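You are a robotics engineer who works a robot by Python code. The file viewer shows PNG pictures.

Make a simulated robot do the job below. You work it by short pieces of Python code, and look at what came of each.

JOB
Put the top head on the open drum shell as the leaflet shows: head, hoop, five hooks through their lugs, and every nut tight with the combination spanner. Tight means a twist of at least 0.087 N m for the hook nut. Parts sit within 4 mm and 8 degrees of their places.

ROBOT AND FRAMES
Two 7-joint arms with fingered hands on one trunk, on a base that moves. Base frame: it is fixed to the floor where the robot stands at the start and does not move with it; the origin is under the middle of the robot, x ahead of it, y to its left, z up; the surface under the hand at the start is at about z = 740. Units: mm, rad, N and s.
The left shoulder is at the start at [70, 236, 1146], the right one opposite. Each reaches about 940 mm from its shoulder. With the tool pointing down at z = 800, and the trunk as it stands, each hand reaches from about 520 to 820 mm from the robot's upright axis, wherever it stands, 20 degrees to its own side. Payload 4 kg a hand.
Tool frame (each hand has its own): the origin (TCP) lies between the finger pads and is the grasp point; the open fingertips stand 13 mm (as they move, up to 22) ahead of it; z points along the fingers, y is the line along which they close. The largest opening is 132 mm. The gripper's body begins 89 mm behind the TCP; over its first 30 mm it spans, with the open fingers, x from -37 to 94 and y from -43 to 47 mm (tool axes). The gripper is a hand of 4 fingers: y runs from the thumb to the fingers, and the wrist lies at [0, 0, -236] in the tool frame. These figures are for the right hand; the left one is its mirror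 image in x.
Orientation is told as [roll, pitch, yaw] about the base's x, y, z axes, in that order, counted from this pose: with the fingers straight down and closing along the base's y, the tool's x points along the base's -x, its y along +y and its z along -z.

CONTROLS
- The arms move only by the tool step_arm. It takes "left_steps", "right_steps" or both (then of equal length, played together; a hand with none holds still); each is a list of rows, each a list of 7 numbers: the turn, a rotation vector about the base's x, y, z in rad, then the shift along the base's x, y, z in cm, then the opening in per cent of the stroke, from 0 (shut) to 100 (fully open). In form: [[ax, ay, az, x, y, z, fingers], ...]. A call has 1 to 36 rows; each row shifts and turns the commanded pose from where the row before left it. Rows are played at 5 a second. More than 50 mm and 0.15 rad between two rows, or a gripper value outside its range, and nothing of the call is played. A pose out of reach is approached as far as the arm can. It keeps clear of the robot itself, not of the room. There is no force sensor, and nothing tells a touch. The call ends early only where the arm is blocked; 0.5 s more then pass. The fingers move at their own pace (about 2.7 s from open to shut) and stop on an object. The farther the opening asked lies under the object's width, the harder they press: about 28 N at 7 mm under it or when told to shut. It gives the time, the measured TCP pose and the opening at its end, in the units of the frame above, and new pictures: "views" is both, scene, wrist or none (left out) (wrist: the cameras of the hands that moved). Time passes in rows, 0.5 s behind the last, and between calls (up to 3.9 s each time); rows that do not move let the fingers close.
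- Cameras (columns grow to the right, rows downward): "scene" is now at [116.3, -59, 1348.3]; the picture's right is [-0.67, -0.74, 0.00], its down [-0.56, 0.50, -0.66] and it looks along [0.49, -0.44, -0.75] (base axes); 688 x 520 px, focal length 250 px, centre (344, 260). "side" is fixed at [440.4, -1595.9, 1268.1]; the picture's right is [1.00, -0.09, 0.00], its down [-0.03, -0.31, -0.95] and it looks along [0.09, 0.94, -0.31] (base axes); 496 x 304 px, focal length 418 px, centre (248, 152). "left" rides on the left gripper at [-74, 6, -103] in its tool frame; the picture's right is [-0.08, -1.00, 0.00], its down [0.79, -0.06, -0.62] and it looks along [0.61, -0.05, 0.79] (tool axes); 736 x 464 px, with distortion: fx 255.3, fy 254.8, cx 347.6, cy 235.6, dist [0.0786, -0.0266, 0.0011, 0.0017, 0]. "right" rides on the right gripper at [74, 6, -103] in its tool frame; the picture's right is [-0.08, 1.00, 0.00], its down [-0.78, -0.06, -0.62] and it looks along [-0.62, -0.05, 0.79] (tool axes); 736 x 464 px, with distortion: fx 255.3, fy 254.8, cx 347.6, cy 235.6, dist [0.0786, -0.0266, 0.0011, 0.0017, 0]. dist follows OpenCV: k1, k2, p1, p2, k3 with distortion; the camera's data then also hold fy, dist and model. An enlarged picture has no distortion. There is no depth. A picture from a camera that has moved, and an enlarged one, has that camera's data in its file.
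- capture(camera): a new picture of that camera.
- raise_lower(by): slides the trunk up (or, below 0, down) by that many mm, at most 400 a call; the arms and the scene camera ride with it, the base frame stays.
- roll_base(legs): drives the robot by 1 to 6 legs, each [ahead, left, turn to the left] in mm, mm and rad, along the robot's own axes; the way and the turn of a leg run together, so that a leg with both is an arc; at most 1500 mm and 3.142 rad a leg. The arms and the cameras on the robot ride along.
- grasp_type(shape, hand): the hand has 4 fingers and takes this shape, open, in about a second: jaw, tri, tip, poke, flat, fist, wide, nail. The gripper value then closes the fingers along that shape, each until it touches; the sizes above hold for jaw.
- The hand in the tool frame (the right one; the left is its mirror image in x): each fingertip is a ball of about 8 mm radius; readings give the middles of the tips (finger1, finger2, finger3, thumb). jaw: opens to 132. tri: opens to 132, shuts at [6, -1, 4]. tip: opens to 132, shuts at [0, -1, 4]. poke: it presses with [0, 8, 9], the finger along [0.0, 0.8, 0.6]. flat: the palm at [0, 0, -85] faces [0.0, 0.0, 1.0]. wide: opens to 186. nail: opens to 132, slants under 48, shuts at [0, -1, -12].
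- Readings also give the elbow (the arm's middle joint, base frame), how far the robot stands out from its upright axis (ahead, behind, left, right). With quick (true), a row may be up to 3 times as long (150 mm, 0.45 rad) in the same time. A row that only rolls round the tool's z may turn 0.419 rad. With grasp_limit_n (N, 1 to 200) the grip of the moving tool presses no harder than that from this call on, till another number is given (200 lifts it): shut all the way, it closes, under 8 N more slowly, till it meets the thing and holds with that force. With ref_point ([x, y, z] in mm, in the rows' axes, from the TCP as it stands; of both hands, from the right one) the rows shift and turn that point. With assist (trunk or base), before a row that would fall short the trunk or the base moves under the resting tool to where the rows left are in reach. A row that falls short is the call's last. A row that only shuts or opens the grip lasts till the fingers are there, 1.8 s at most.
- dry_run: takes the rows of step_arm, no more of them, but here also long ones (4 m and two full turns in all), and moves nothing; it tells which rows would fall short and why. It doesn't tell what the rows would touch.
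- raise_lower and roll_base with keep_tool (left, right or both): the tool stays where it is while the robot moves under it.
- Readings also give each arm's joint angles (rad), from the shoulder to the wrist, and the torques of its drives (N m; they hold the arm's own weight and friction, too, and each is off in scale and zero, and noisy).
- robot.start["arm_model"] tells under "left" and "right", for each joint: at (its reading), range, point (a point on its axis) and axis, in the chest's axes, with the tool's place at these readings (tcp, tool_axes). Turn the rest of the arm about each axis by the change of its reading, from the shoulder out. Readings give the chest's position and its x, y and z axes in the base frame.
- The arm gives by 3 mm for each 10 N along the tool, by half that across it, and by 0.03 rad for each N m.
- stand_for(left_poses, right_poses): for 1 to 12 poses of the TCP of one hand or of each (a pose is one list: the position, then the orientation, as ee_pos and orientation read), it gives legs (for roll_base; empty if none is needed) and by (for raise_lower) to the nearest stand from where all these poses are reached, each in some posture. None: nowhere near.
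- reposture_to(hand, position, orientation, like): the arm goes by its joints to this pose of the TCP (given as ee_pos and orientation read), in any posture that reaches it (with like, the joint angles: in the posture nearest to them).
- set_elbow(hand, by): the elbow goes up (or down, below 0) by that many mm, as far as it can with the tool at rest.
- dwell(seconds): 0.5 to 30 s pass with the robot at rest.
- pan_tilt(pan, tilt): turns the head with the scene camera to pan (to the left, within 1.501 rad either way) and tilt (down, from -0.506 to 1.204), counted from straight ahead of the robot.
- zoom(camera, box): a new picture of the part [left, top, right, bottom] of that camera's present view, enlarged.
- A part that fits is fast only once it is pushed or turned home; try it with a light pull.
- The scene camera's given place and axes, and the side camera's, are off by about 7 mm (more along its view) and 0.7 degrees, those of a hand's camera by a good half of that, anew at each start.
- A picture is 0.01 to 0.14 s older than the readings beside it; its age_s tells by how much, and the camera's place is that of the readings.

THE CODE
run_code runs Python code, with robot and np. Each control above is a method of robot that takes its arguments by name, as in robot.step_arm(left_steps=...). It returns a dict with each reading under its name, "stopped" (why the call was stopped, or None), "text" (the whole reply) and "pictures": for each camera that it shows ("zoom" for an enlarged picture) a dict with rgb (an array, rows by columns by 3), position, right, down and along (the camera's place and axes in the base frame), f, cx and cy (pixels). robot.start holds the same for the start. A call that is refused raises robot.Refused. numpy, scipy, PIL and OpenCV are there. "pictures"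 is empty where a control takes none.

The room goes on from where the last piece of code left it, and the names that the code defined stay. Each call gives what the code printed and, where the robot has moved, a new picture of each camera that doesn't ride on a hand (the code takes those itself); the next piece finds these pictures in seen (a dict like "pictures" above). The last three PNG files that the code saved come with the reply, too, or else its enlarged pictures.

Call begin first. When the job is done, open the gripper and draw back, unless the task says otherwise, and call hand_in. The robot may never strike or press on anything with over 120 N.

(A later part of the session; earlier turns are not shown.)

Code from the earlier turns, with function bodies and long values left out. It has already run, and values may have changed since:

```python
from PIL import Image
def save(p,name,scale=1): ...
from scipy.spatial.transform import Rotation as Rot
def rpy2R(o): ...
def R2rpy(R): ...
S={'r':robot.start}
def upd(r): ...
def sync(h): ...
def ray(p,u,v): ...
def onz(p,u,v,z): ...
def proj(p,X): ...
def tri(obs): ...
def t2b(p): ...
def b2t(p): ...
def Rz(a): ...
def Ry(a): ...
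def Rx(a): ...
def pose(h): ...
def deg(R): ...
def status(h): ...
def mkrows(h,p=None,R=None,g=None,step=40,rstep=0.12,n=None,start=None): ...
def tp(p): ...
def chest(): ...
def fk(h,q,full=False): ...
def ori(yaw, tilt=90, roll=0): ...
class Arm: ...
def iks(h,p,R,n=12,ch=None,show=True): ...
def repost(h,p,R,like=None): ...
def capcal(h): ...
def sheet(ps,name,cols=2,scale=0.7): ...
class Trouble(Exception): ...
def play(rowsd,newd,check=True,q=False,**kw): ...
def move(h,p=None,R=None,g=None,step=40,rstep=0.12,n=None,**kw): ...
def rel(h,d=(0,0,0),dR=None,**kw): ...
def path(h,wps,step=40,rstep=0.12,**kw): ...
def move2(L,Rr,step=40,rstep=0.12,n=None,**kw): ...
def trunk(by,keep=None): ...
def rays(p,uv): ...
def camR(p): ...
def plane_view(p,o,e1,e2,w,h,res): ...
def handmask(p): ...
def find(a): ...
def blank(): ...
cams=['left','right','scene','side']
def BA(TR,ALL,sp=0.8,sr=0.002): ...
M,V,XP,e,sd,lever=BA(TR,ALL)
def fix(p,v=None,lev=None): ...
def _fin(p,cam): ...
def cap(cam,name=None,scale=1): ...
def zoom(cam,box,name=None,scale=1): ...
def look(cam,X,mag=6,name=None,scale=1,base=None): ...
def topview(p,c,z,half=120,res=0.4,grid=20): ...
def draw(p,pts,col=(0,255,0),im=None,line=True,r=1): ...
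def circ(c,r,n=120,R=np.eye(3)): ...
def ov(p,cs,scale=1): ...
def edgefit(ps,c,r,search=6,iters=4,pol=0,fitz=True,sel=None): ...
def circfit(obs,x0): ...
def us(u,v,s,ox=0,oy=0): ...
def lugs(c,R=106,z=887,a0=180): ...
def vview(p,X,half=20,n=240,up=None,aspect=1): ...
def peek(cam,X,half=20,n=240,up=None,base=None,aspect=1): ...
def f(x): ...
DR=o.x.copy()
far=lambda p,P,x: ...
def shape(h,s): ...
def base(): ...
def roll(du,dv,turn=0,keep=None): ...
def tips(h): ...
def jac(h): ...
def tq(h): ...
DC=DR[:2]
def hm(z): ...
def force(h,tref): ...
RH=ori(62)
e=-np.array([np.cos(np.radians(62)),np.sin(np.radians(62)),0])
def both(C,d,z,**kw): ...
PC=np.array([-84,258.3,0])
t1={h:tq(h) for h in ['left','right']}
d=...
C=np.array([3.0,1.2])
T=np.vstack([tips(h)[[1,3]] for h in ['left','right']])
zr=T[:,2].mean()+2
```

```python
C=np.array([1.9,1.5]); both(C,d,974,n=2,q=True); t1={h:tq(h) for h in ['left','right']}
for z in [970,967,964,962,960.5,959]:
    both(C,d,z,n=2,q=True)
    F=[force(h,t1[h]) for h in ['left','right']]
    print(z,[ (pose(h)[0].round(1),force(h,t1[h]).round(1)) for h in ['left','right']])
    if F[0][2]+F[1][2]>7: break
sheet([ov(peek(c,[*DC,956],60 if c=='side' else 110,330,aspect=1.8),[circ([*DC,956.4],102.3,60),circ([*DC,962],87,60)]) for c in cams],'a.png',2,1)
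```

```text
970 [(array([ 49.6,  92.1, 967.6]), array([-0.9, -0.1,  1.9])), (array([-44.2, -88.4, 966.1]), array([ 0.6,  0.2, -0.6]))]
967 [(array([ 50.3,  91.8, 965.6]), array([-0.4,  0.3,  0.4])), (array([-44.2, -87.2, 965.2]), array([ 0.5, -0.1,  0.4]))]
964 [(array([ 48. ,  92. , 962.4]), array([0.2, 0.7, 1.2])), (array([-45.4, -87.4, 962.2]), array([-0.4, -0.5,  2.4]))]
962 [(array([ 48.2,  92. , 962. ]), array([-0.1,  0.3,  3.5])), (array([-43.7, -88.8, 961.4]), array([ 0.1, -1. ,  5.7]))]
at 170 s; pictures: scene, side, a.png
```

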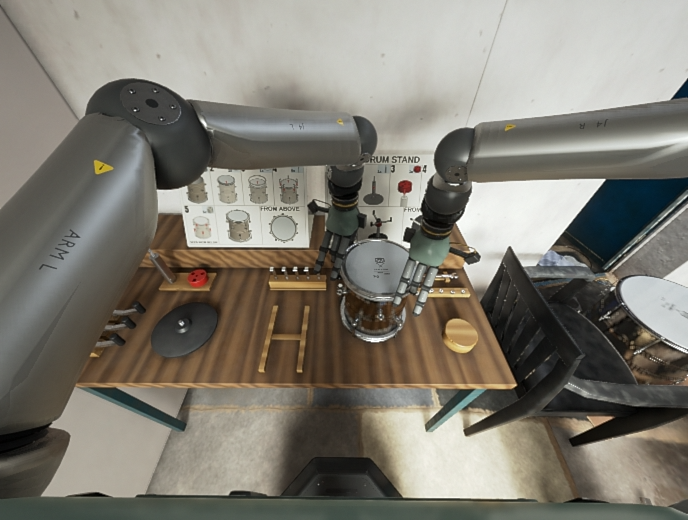

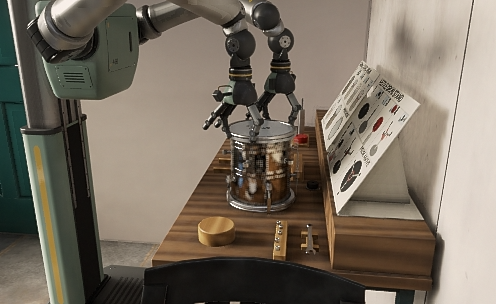

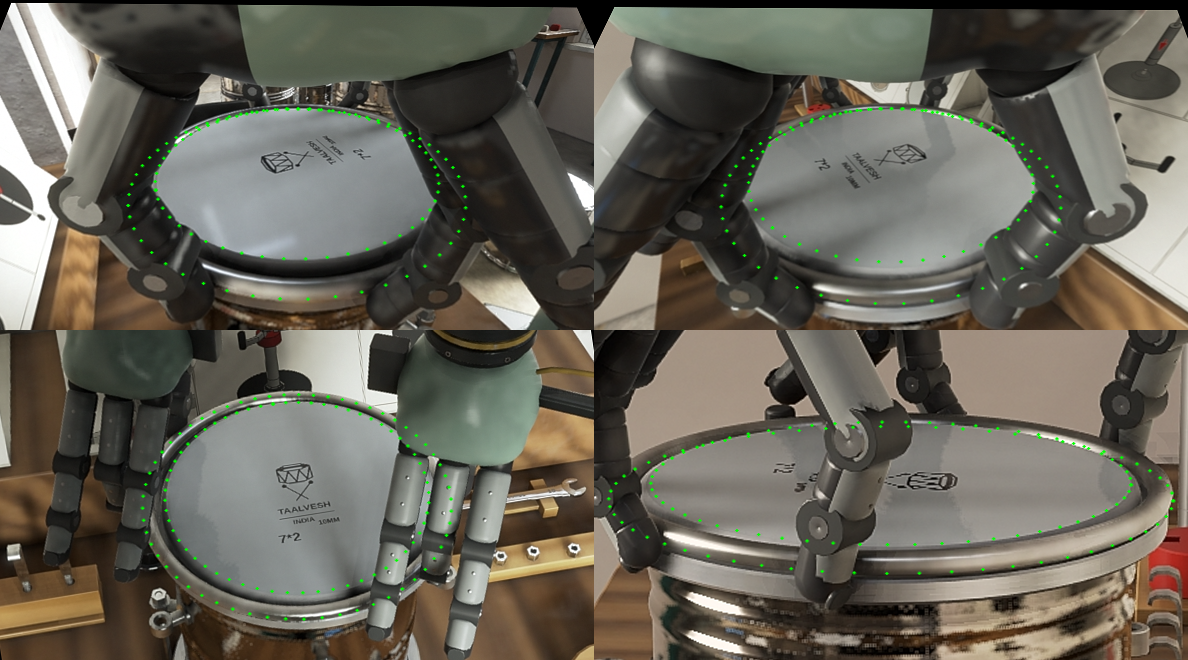

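```python
both(C,102,962,n=3,q=True); both(C,113,962,n=3,q=True); both(C,113,1040,step=25)
vs=[peek(c,[*DC,956],60 if c=='side' else 110,330,aspect=1.8) for c in cams]
sheet([ov(v,[circ([*DC,956.4],102.3,60),circ([*DC,962],87,60)]) for v in vs],'a.png',2,1)
sheet([peek('side',[-95,3,955],20,300),peek('side',[95,3,955],20,300),peek('side',[3,-100,955],20,300)],'b.png',3,1)
```

```text
left pos [  53.7  102.2 1038.5] rpy [-0.2 -0.1 62.1] w 58.9 | err [-1.3  1.  -1.5] [-0.  -0.2  0.1] g 45 q [ 2.07 -0.06 -2.14  1.07 -1.28  0.72 -0.97] t 174.1
right pos [ -50.5  -96.9 1040.1] rpy [ 0.1 -0.1 62. ] w 58.9 | err [0.7 1.4 0.1] [ 0.1 -0.   0. ] g 45 q [ 2.24  0.58 -2.1   1.84 -1.29  0.49  0.1 ] t 174.1
at 174 s; pictures: scene, side, a.png, b.png
```

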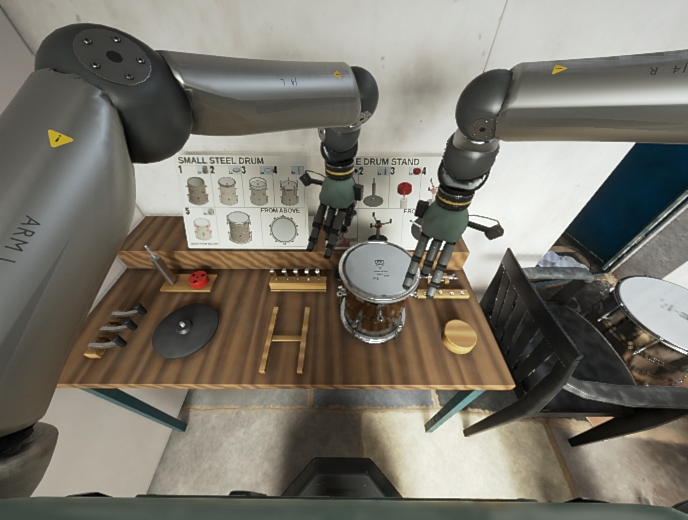

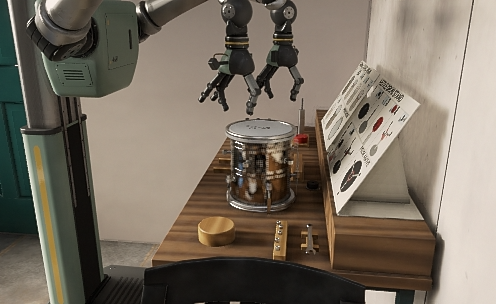

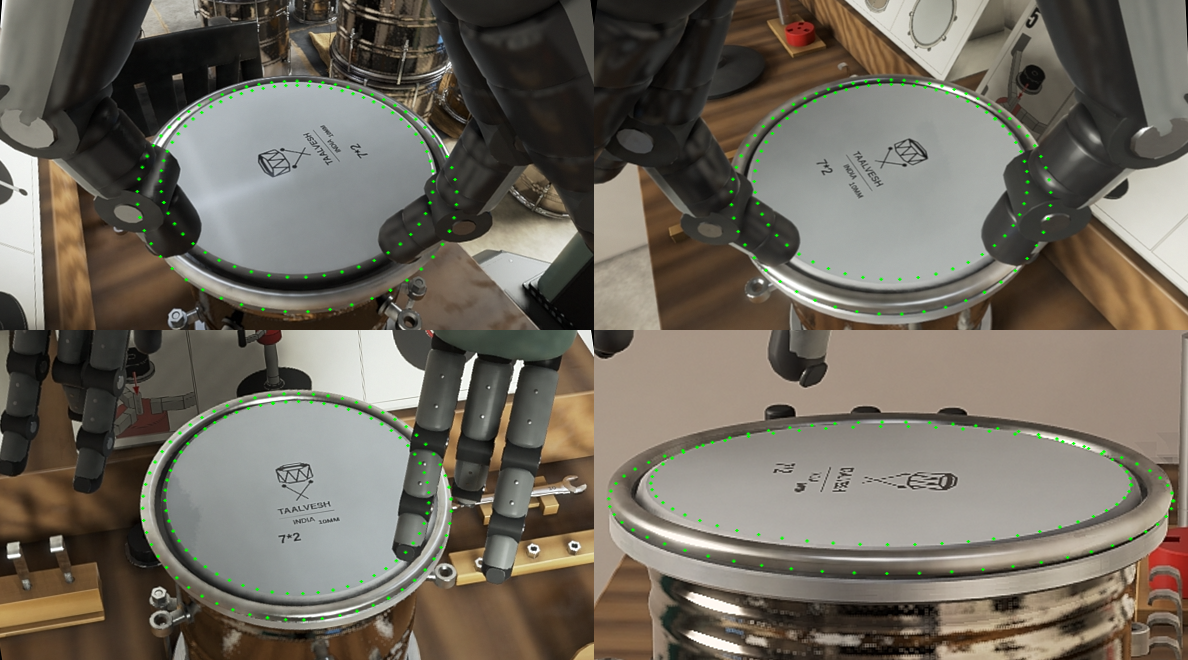

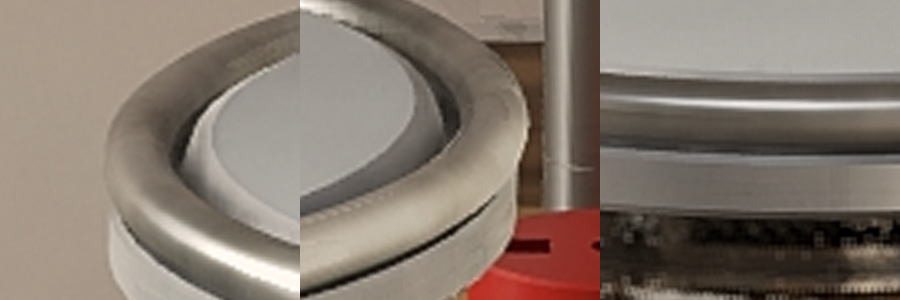

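```python
move2(([20,260,1000],ori(90)),([-150,-200,1050],ori(40,80)),q=True)
move('left',[20,300,900],ori(-90,90,180))
h1=cap('left')
move('left',[80,245,900],ori(0,90,180),g=16)
h2=cap('left')
sc=look('scene',[135,245,810],6)
sheet([h1,h2],'a.png',1,1.3); save(sc,'b.png',1.3)
```

```text
left pos [ 18.1 302.3 898.3] rpy [-0.2  0.1 89.9] w 59.0 | err [-1.9  2.3 -1.7] [-0.1 -0.2 -0.1] g 45 q [ 1.92  0.49 -2.2   1.54 -1.12  0.32 -0.55] t 177.6
left pos [ 78.3 246.3 898.1] rpy [ -0.2   0.  179.9] w 19.7 | err [-1.7  1.3 -1.9] [ 0.2 -0.  -0.1] g 16 q [ 1.75  0.27 -2.01  1.12 -1.3   0.32  0.85] t 181.1
at 181 s; pictures: scene, side, a.png, b.png
```

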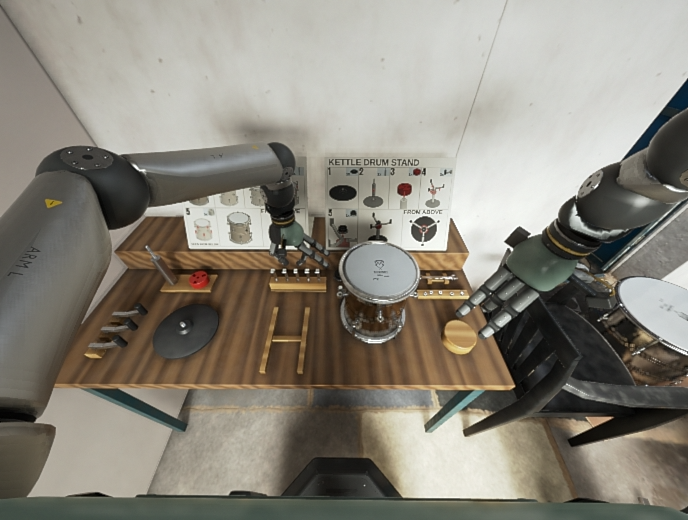

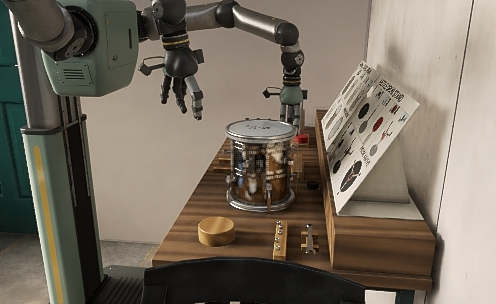

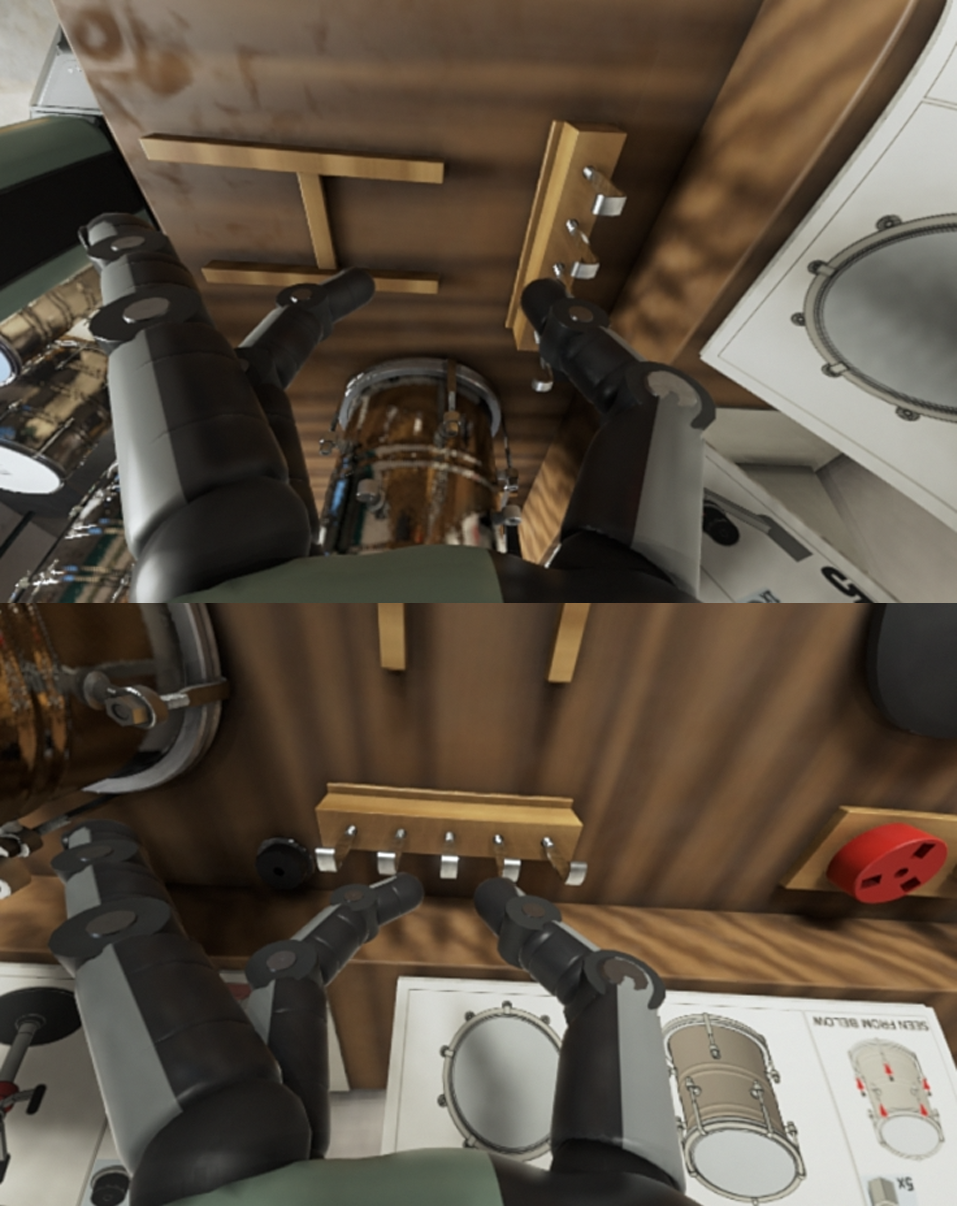

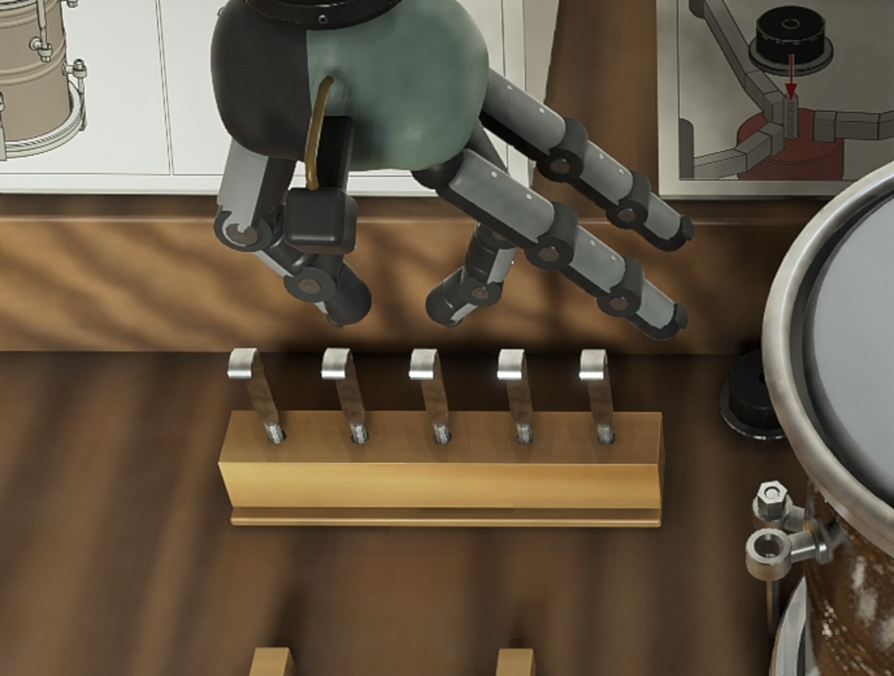

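```python
A=[(351,831),(400,834),(449,837),(499,840),(548,843)]; B=[(606,438),(524,437),(442,437),(359,437),(276,437)]
for k in range(5):
    ob=[(h2,*us(*A[k],1.3,0,603)),(sc,*us(*B[k],1.3))]
    if k==4: ob.append((h1,*us(588,173,1.3)))
    if k==3: ob.append((h1,*us(571,225,1.3)))
    print('hole',k,tri(ob))
A=[(326,858),(387,861),(449,865),(512,868),(576,872)]; B=[(594,361),(512,361),(424,361),(336,361),(243,361)]
for k in range(5):
    ob=[(h2,*us(*A[k],1.3,0,603)),(sc,*us(*B[k],1.3))]
    if k==4: ob.append((h1,*us(609,205,1.3)))
    if k==3: ob.append((h1,*us(585,268,1.3)))
    print('claw',k,tri(ob))
v=peek('side',[128,170,815],35,560); v2=peek('left',[130,245,815],40,560)
sheet([v,v2],'a.png',2,1)
```

```text
hole 0 (array([110.957, 178.487, 774.689]), array([0.192, 0.192]))
hole 1 (array([109.865, 214.08 , 776.092]), array([0.261, 0.261]))
hole 2 (array([109.837, 249.98 , 775.579]), array([0.36, 0.36]))
hole 3 (array([108.348, 286.   , 777.916]), array([1.087, 0.924, 0.582]))
hole 4 (array([107.654, 321.798, 778.843]), array([1.229, 1.229, 0.7  ]))
claw 0 (array([100.393, 179.018, 834.982]), array([1.369, 1.369]))
claw 1 (array([ 99.849, 212.964, 834.939]), array([1.63, 1.63]))
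claw 2 (array([ 97.732, 248.563, 837.567]), array([1.336, 1.336]))
claw 3 (array([ 99.356, 285.284, 835.703]), array([2.126, 1.3  , 1.216]))
claw 4 (array([ 98.605, 322.718, 836.533]), array([1.563, 0.829, 1.176]))
at 181 s; pictures: a.png
```

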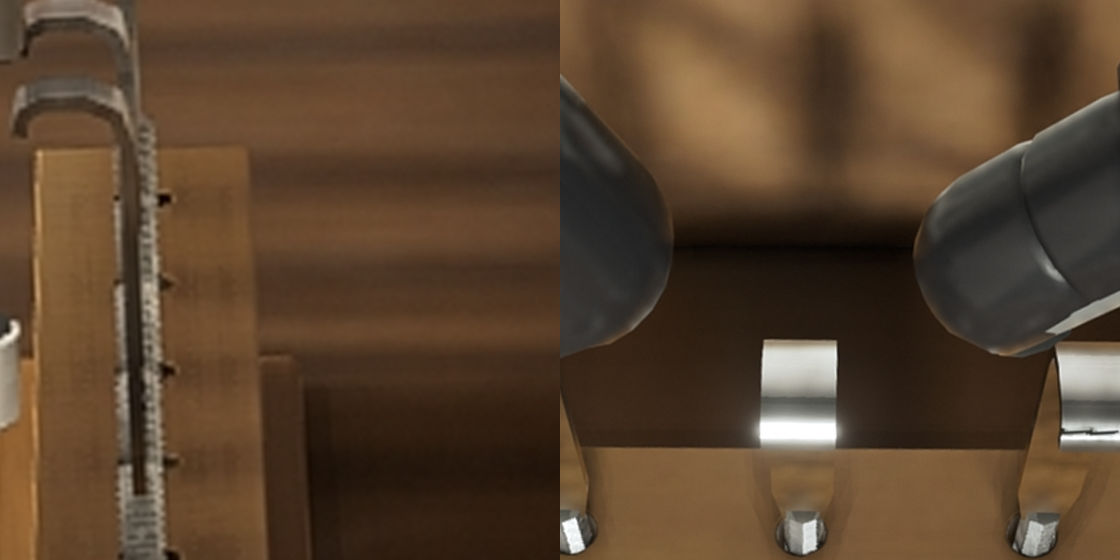

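```python
Lp=XP[(XP[:,0]>170)&(XP[:,2]>830)&(XP[:,1]>100)]; c=np.polyfit(Lp[:,2],Lp[:,0],1); print('leaflet u at z=850,900,950',np.polyval(c,[850,900,950]))
move('left',[30,330,1000],ori(90),q=True)
roll(0,-93)
move('left',[40,322,950],ori(0),g=14,q=True)
HK=[np.array([109.7,178.3+35.85*k,837.]) for k in range(5)]
move('left',HK[4]+[-3,1,25]); print(S['r']['left_fingertips'],tips('left')[[1,3]])
v1=peek('left',HK[4]+[-5,0,5],25,400);v2=peek('scene',HK[4]+[-5,0,5],25,400);v3=peek('side',HK[4]+[-5,0,5],25,400)
def hookm(top,az,L=95):
    o=np.array([np.cos(np.radians(az)),np.sin(np.radians(az)),0]); t=np.array([-o[1],o[0],0]); pr=[(1,-45),(1,-35),(1,-25),(1,-15),(1,-6),(-1,-2),(-4.5,0),(-8,0),(-12,0),(-15,-3),(-15.5,-6.5)]
    return np.array([top+o*a+t*s+[0,0,b] for a,b in pr for s in(-4.5,4.5)])
sheet([ov(v,[hookm(HK[4],0),tips('left')[[1,3]]]) for v in (v1,v2,v3)],'a.png',3,1)
```

```text
leaflet u at z=850,900,950 [212.074 240.959 269.845]
base (array([-569.553,    3.55 ]), np.float64(0.08594366926962356))
left pos [ 29.6 239.3 999.4] rpy [-0.2  0.  89.8] w 19.7 | err [0. 0. 0.] [0. 0. 0.] g 16 q [ 2.14  0.5  -2.25  1.51 -1.21  0.5  -0.64] t 186.0
right pos [-149.9 -292.4 1049.7] rpy [  0.1 -10.   40. ] w 58.9 | err [0. 0. 0.] [0. 0. 0.] g 45 q [ 2.45  1.16 -2.11  2.29 -1.4   0.37  0.41] t 186.0
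left pos [106.  321.6 862.8] rpy [-0.1 -0.1 -0.1] w 17.8 | err [-0.7 -1.1  0.8] [-0.1 -0.1 -0.1] g 14 q [ 1.76  0.41 -2.32  0.96 -1.09  0.52 -2.54] t 191.1
[[-23.1, 103.3, -12.2], [-0.2, 17.2, 4.2], [23.3, 103.7, -12.6], [0.0, -18.5, 4.2]] [[106.193 338.775 858.566]
 [105.939 303.075 858.637]]
at 191 s; pictures: scene, side, a.png
```

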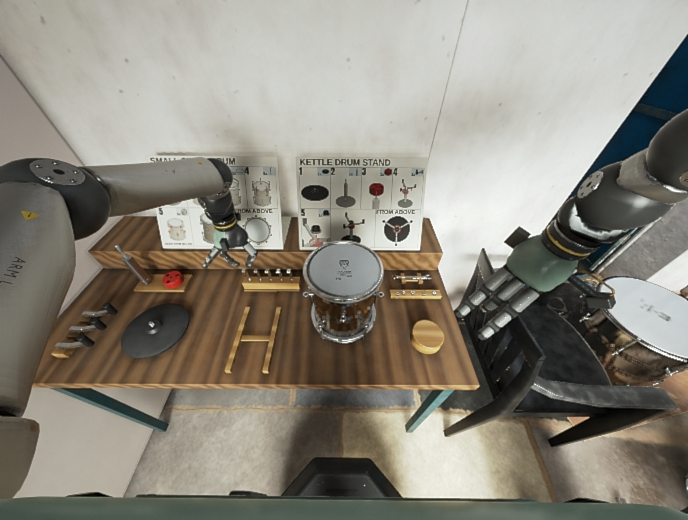

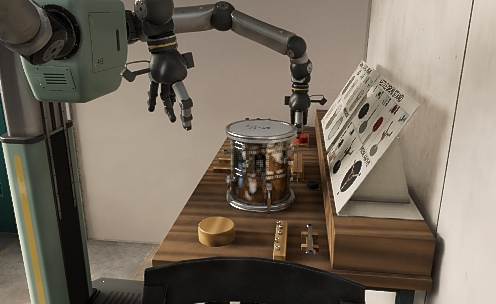

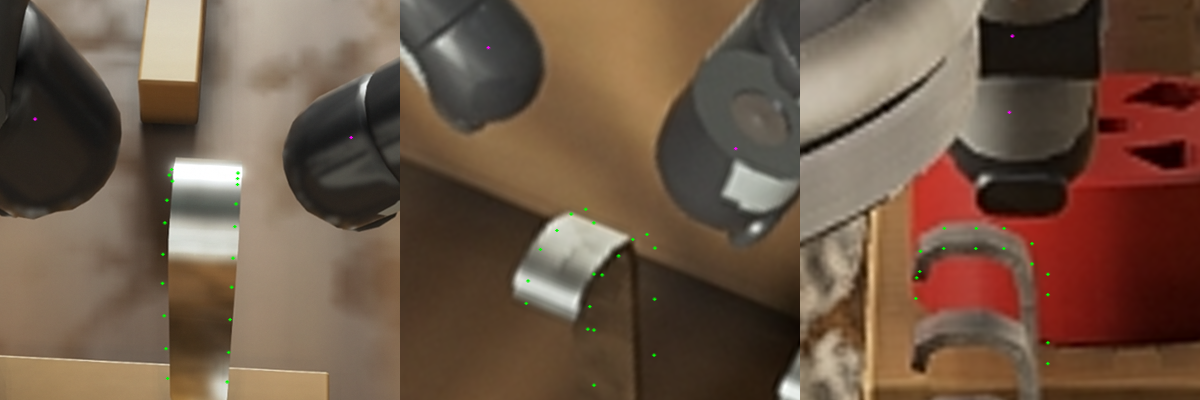

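```python
def hookm(top,az,L=95):
    o=np.array([np.cos(np.radians(az)),np.sin(np.radians(az)),0]); t=np.array([-o[1],o[0],0]); pr=[(1,-45),(1,-35),(1,-25),(1,-15),(1,-7),(-0.5,-2.5),(-4.5,0),(-9,0),(-12.5,-2),(-14,-5.5)]
    return np.array([top+o*a+t*s+[0,0,b] for a,b in pr for s in(-4.5,4.5)])
HK=[np.array([108.2,178.5+35.85*k,837.5]) for k in range(5)]
move('left',[105,323,837.5],step=8)
def three(X,half=25,n=400,cs=('left','scene','side')): return [peek(c,X,half,n) for c in cs]
vs=three(HK[4]+[-5,0,-3]); im=[ov(v,[hookm(HK[4],0),tips('left')[[1,3]]]) for v in vs]
move('left',g=0,grasp_limit_n=12); move('left',n=3); print(S['r']['left_fingertips'])
vs=three(HK[4]+[-5,0,-3]); im+=[ov(v,[hookm(HK[4],0),tips('left')[[1,3]]]) for v in vs]
sheet(im,'a.png',3,1)
```

```text
left pos [104.  322.7 836.1] rpy [-0.1 -0.1 -0.1] w 17.8 | err [-1.  -0.3 -1.4] [-0.1 -0.1 -0.1] g 14 q [ 1.71  0.41 -2.32  0.94 -1.05  0.49 -2.53] t 192.4
left pos [104.3 322.3 836.3] rpy [-0.  -0.1 -0.1] w 4.3 | err [-0.7 -0.7 -1.2] [-0.  -0.1 -0.1] g 0 q [ 1.71  0.41 -2.32  0.94 -1.05  0.49 -2.53] t 193.5
left pos [104.3 322.3 836.4] rpy [-0.  -0.1 -0.1] w 0.2 | err [-0.7 -0.7 -1.1] [-0.  -0.1 -0.1] g 0 q [ 1.71  0.41 -2.32  0.94 -1.05  0.49 -2.53] t 194.6
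[[-23.4, 90.8, -3.3], [-0.2, 4.1, 2.7], [22.3, 93.6, -5.0], [-0.2, -7.8, 2.2]]
at 195 s; pictures: scene, side, a.png
```

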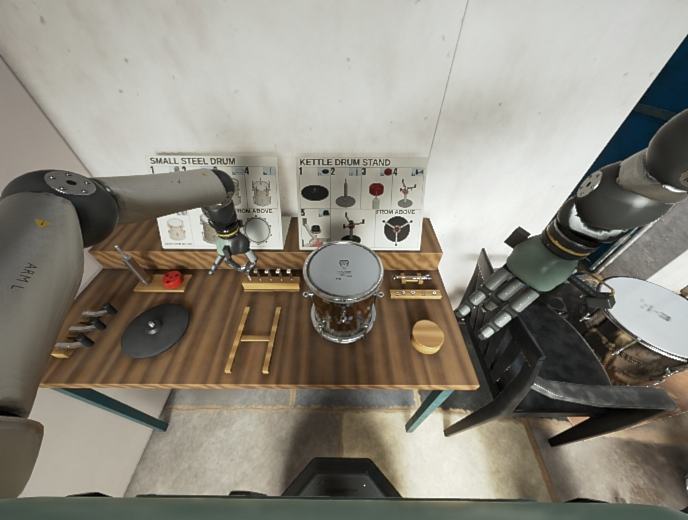

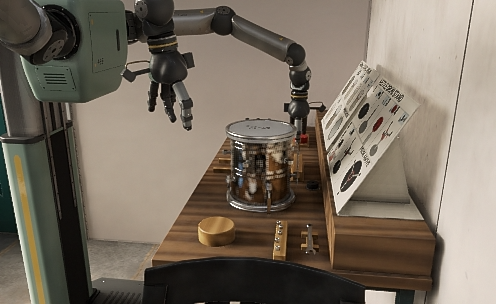

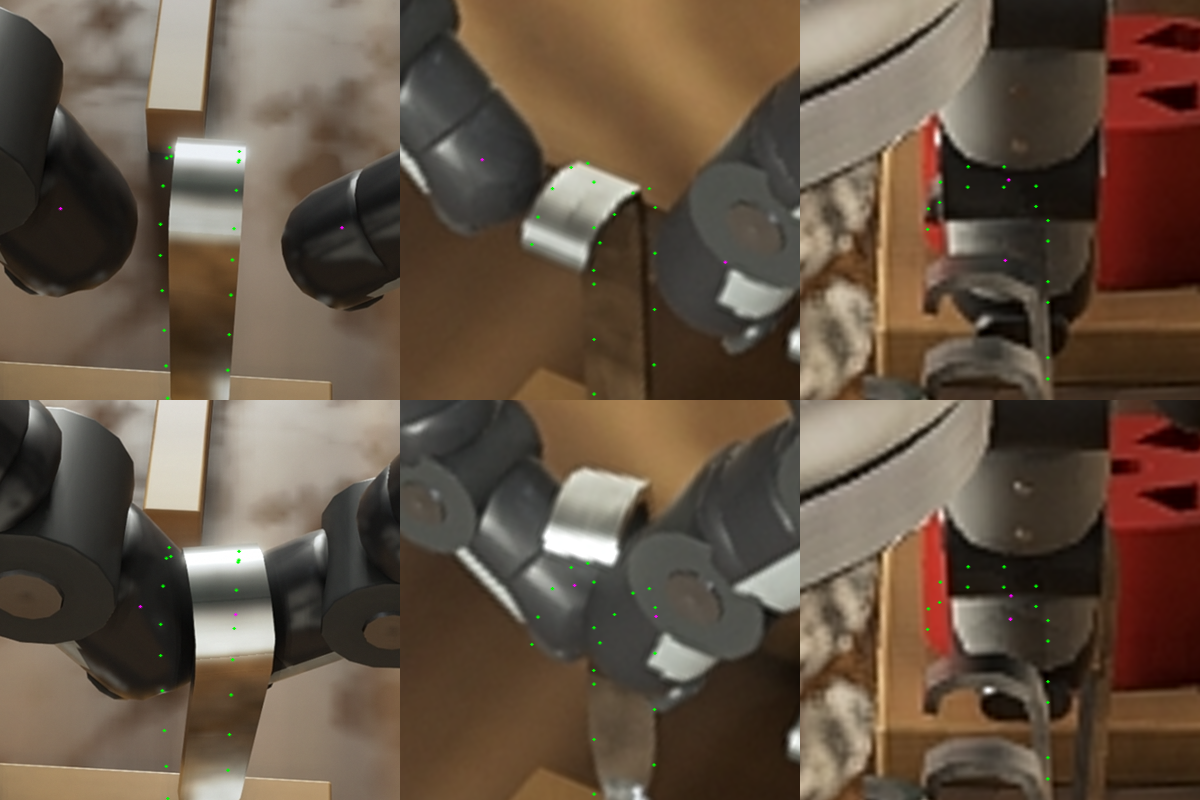

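```python
path('left',[(None,None,g,2) for g in (3,6,9,12,14)]); move('left',n=2)
vs=three(HK[4]+[-5,0,-3]); im=[ov(v,[hookm(HK[4],0),tips('left')[[1,3]]]) for v in vs]
sheet(im,'a.png',3,1)
```

```text
left pos [104.3 322.3 836.4] rpy [-0.  -0.1 -0.1] w 17.6 | err [-0.7 -0.7 -1.1] [-0.  -0.1 -0.1] g 14 q [ 1.71  0.41 -2.32  0.94 -1.05  0.49 -2.53] t 197.5
left pos [104.3 322.3 836.4] rpy [-0.  -0.1 -0.1] w 17.8 | err [-0.7 -0.7 -1.1] [-0.  -0.1 -0.1] g 14 q [ 1.71  0.41 -2.32  0.94 -1.05  0.49 -2.53] t 198.0
at 198 s; pictures: scene, side, a.png
```

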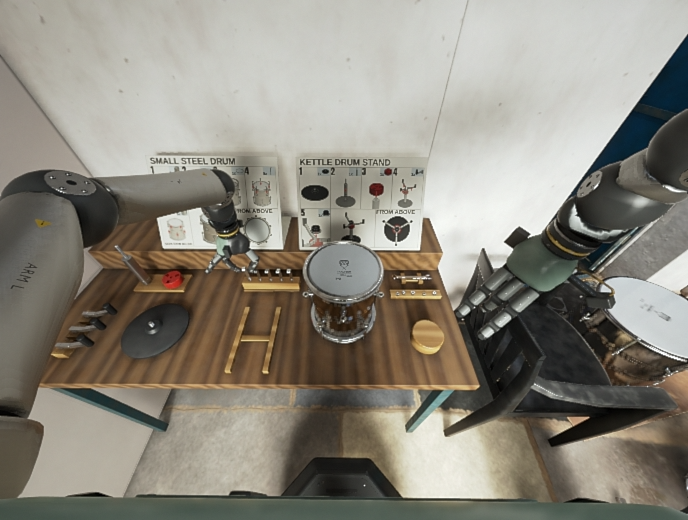

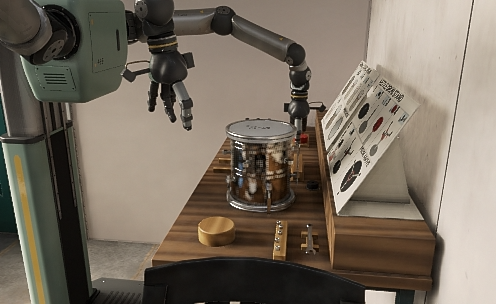

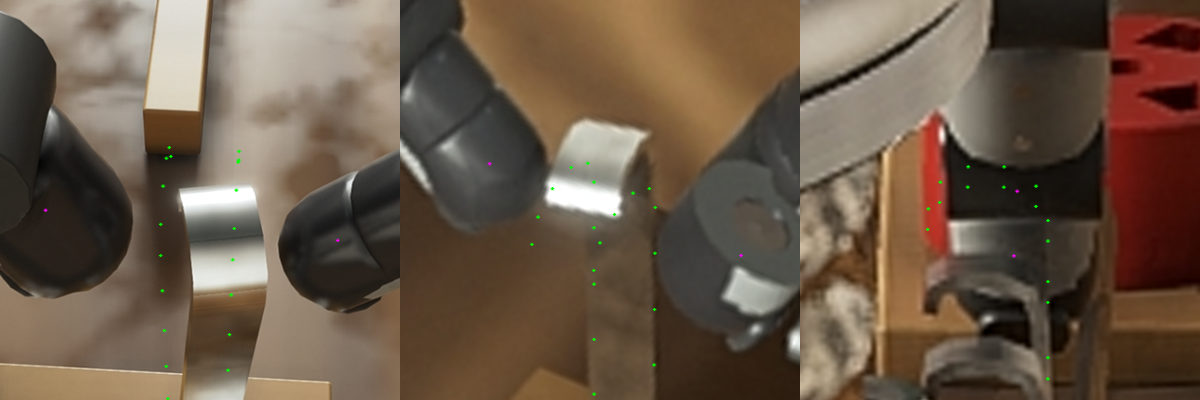

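```python
def ballring(p,c,r,n=40):
    a=c-p['position'];a/=np.linalg.norm(a); x=np.cross(a,[0.3,0.2,1]);x/=np.linalg.norm(x);y=np.cross(a,x); t=np.linspace(0,2*np.pi,n)
    return c+r*(np.cos(t)[:,None]*x+np.sin(t)[:,None]*y)
T=tips('left')[[1,3]]; print(S['r']['left_fingertips'])
v=peek('left',T.mean(0),18,560,aspect=2); v2=peek('scene',T.mean(0),18,400,aspect=1.4); v3=peek('side',T.mean(0),18,400,aspect=1.4)
f=lambda v: ov(v,[ballring(v,T[0],8.4),ballring(v,T[1],9.5),T])
Image.fromarray(np.vstack([f(v),np.hstack([f(v2),f(v3)])])).save('a.png')
```

```text
[[-22.8, 102.6, -12.1], [-0.9, 17.1, 5.9], [22.6, 102.2, -11.7], [-0.7, -19.8, 3.4]]
at 198 s; pictures: a.png
```

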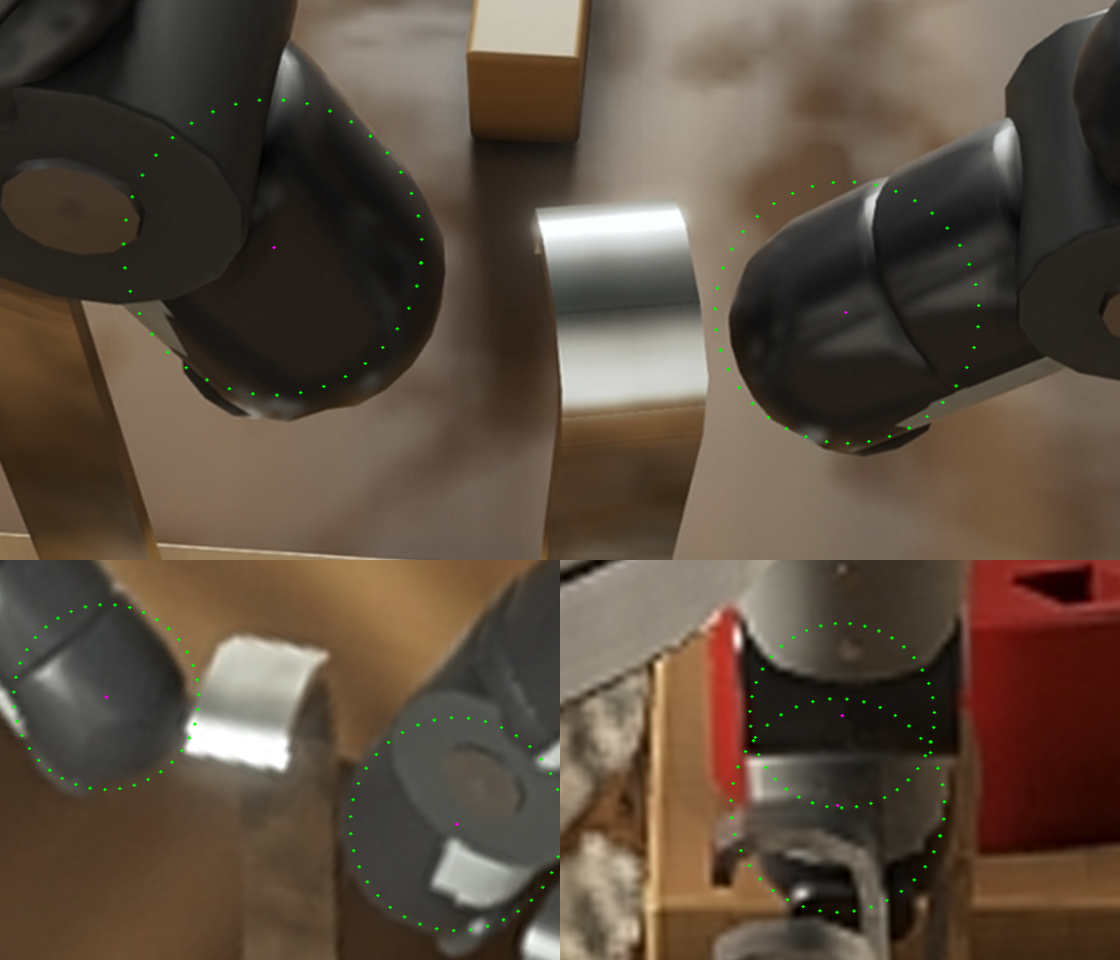

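```python
move('left',[114.4,326.3,835],ori(8),n=4)
def ntips(h,w=None):
    p,R=pose(h); w=S['r'][h+'_grip_width'] if w is None else w
    return p+np.array([[0,7.8+w/2,4.7],[0,-10-w/2,4.1]])@R.T
def tipview(h,cs,half=18,n=400,aspect=1,off=(0,0,0)):
    T=ntips(h); out=[]
    for c in cs:
        v=peek(c,T.mean(0)+off,half,n,aspect=aspect); out.append(ov(v,[ballring(v,T[0],8,24),ballring(v,T[1],9.3,24),T]))
    return out
sheet(tipview('left',['left','scene','side']),'a.png',3,1)
```

```text
left pos [113.4 325.8 833.7] rpy [0.1 0.1 8.2] w 17.8 | err [-1.  -0.5 -1.3] [0.1 0.1 0.2] g 14 q [ 1.68  0.38 -2.31  0.84 -1.08  0.52 -2.44] t 199.3
at 199 s; pictures: scene, side, a.png
```

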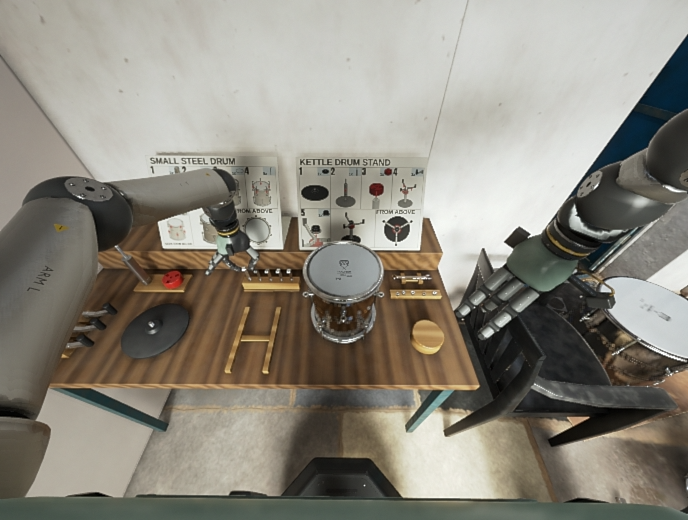

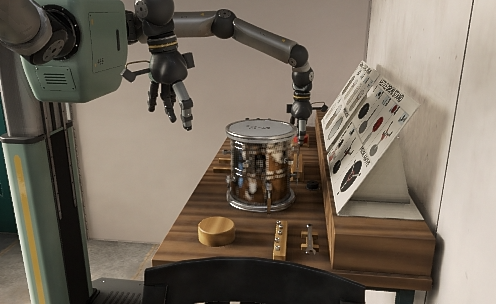

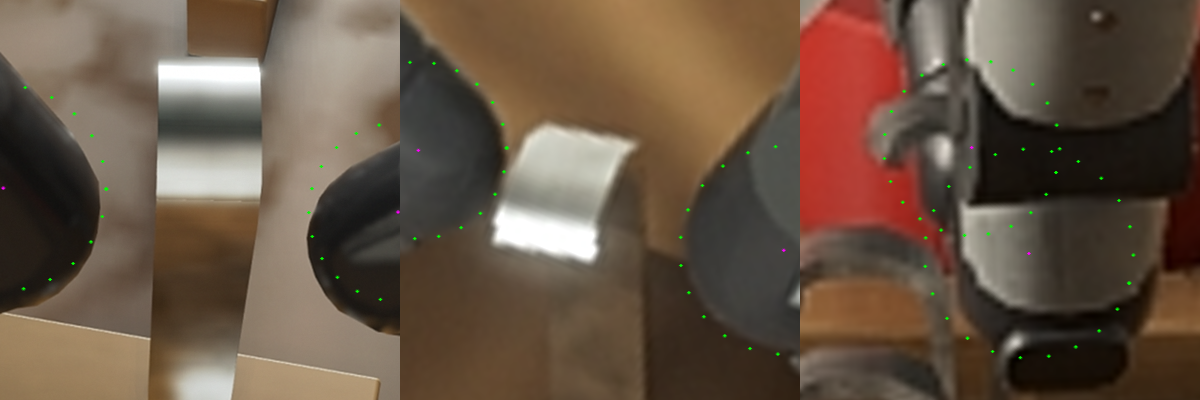

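```python
rel('left',[-0.8,0,0],n=2,q=True)
move('left',g=3,grasp_limit_n=5,q=True); print(S['r']['left_grip_width'])
for i in range(3):
    move('left',n=2,q=True); print(S['r']['left_grip_width'],S['r']['left_fingertips'])
sheet(tipview('left',['left','scene','side']),'a.png',3,1)
```

```text
8.5
7.3 [[-23.4, 85.1, 1.2], [0.2, 9.3, 4.5], [23.5, 83.9, 0.2], [-0.3, -12.8, 2.7]]
7.3 [[-23.6, 84.1, 1.4], [0.2, 9.3, 4.5], [22.8, 83.0, 2.6], [-0.3, -12.8, 2.7]]
7.3 [[-23.6, 84.1, 1.4], [0.2, 9.3, 4.5], [22.8, 83.0, 2.6], [-0.3, -12.8, 2.7]]
at 203 s; pictures: scene, side, a.png
```

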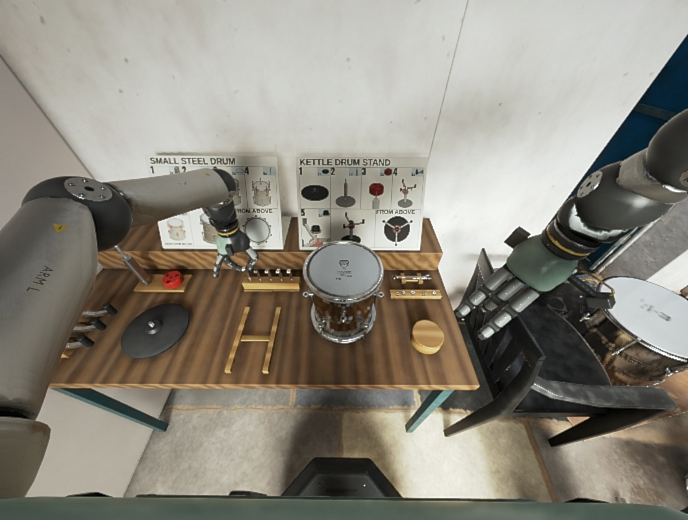

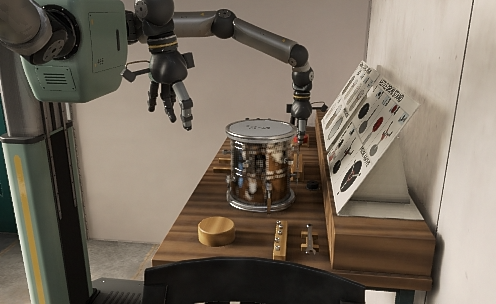

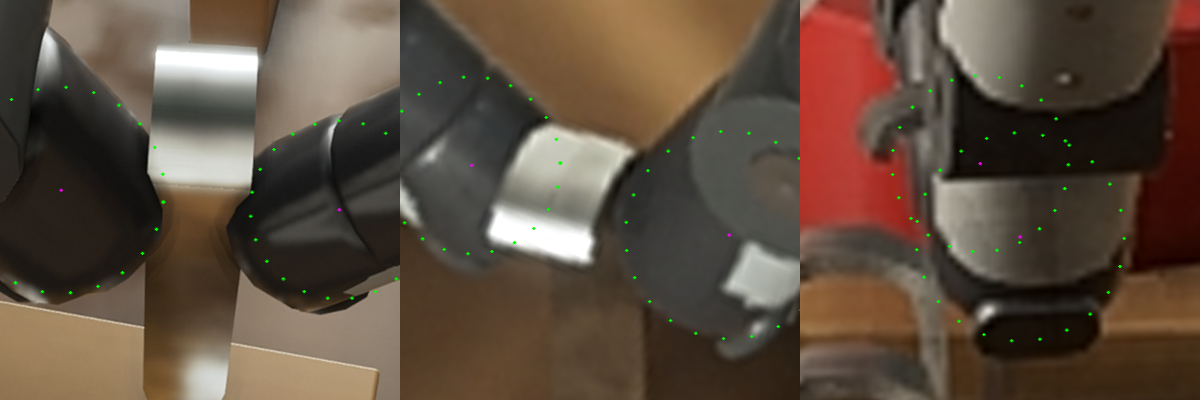

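```python
rel('left',[-5,-1.5,2],n=4,q=True); rel('left',[0,0,40],step=6); rel('left',[0,0,40],step=12)
p,R=pose('left')
vs=[peek(c,p+[0,0,-45],60,600,aspect=0.5) for c in ['left','scene','side']]
sheet([ov(v,[[p+[0,0,-z] for z in (4,30,60,90)]]) for v in vs],'a.png',3,1)
```

```text
left pos [107.6 325.1 877.5] rpy [0.2 0.  8.1] w 7.2 | err [-1.   0.3  0.5] [0.2 0.  0.1] g 3 q [ 1.77  0.42 -2.29  0.94 -1.14  0.51 -2.43] t 205.7
left pos [108.5 324.1 915.3] rpy [0.2 0.  8.1] w 7.2 | err [-0.1 -0.7 -1.7] [0.2 0.  0.1] g 3 q [ 1.84  0.42 -2.29  0.96 -1.2   0.54 -2.45] t 206.9
at 207 s; pictures: scene, side, a.png
```

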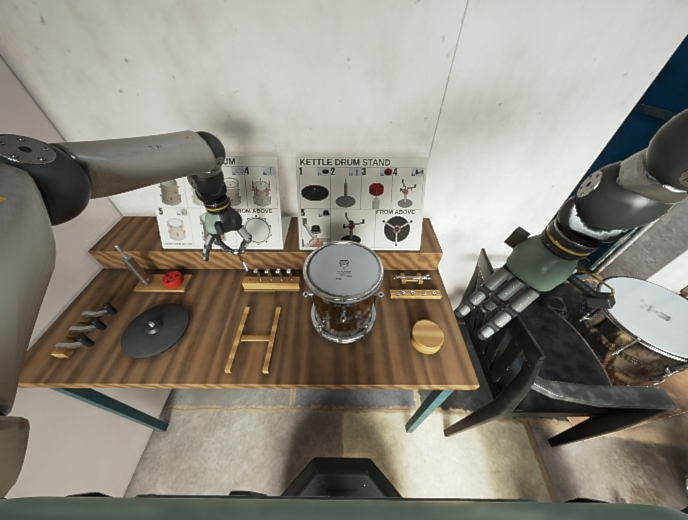

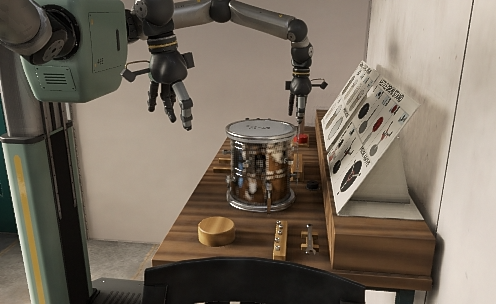

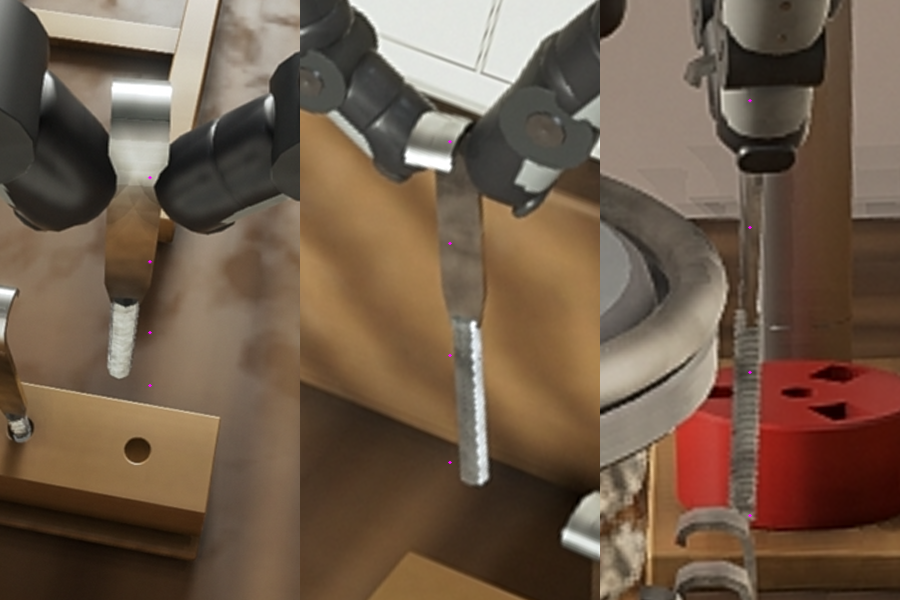

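```python
def intool(h,X):
    p,R=pose(h); return R.T@(np.array(X)-p)
for nm,pk in [('tip',[(119,371),(174,481),(141,513)]),('rod top',[(124,299),(167,318),(147,312)])]:
    X,er=tri([(v,*uv) for v,uv in zip(vs,pk)]); print(nm,X,er,intool('left',X))
    X,er=tri([(v,*uv) for v,uv in zip(vs[:2],pk)]); print(nm,X,er,intool('left',X))
def toolray(v,u,vv,z):
    o,d=ray(v,u,vv); p,R=v['tcp'] if 'tcp' in v else pose(v['cam']); o=R.T@(o-p); d=R.T@d; return o+d*(z-o[2])/d[2]
print(toolray(vs[0],136,185,1),toolray(vs[0],119,371,90),toolray(vs[0],124,299,46))
blank()
```

```text
tip [106.349 316.406 826.967] [0.605 1.234 1.117] [ 3.178 -7.673 88.303]
tip [106.129 316.331 825.536] [0.422 0.422] [ 3.407 -7.722 89.734]
rod top [107.928 319.185 868.546] [0.58  0.6   0.481] [ 1.223 -4.979 46.734]
rod top [107.902 319.16  867.955] [0.458 0.458] [ 1.252 -5.002 47.325]
[-3.745 -1.868  1.   ] [ 3.376 -8.138 90.   ] [ 0.391 -5.347 46.   ]
at 207 s; pictures: z.png
```

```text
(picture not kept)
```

```python
def rad(az): return np.array([np.cos(np.radians(az)),np.sin(np.radians(az)),0])
def align(a,b):
    a=np.array(a,float)/np.linalg.norm(a);b=np.array(b,float)/np.linalg.norm(b);c=np.cross(a,b);s=np.linalg.norm(c)
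    return np.eye(3) if s<1e-9 else Rot.from_rotvec(c/s*np.arctan2(s,a@b)).as_matrix()
LUG={k:L for k,L in enumerate(lugs(DR[:2],DR[2],DR[3],DR[4]))}; LAZ={0:180.6,1:252.6,2:-35.4,3:36.6,4:108.6}
TIP=np.array([3.4,-7.7,89.5]); DIRH=np.array([0.051,-0.064,1])
def hookpose(k,dz,dr=0,off=(0,0)):
    R=ori(LAZ[k])@align(DIRH,[0,0,1]); return LUG[k]+[off[0],off[1],dz]+dr*rad(LAZ[k])-R@TIP,R
move('left',[60,280,1040],step=25,q=True)
move('left',[-100,220,1040],ori(100),step=25,q=True)
move('left',*hookpose(0,40,30),step=25,q=True)
move('left',*hookpose(0,8,4),step=10,q=True)
move('left',*hookpose(0,5,0),n=3)
def hview(k,cs=('left','scene','side'),half=15,dz=2):
    p,R=pose('left'); vs=[peek(c,LUG[k]+[0,0,dz],half,400) for c in cs]
    return vs,[ov(v,[circ(LUG[k],4.85,16),[p+R@TIP]]) for v in vs]
vs,im=hview(0); sheet(im,'a.png',3,1)
```

```text
left pos [-101.9   -0.4  982.8] rpy [   3.6   -2.8 -179.7] w 7.2 | err [-0.3  0.1 -0.7] [ 0.1 -0.1 -0.2] g 3 q [ 2.01  0.22 -1.9   1.8  -1.18  0.41  1.6 ] t 218.6
at 219 s; pictures: scene, side, a.png
```

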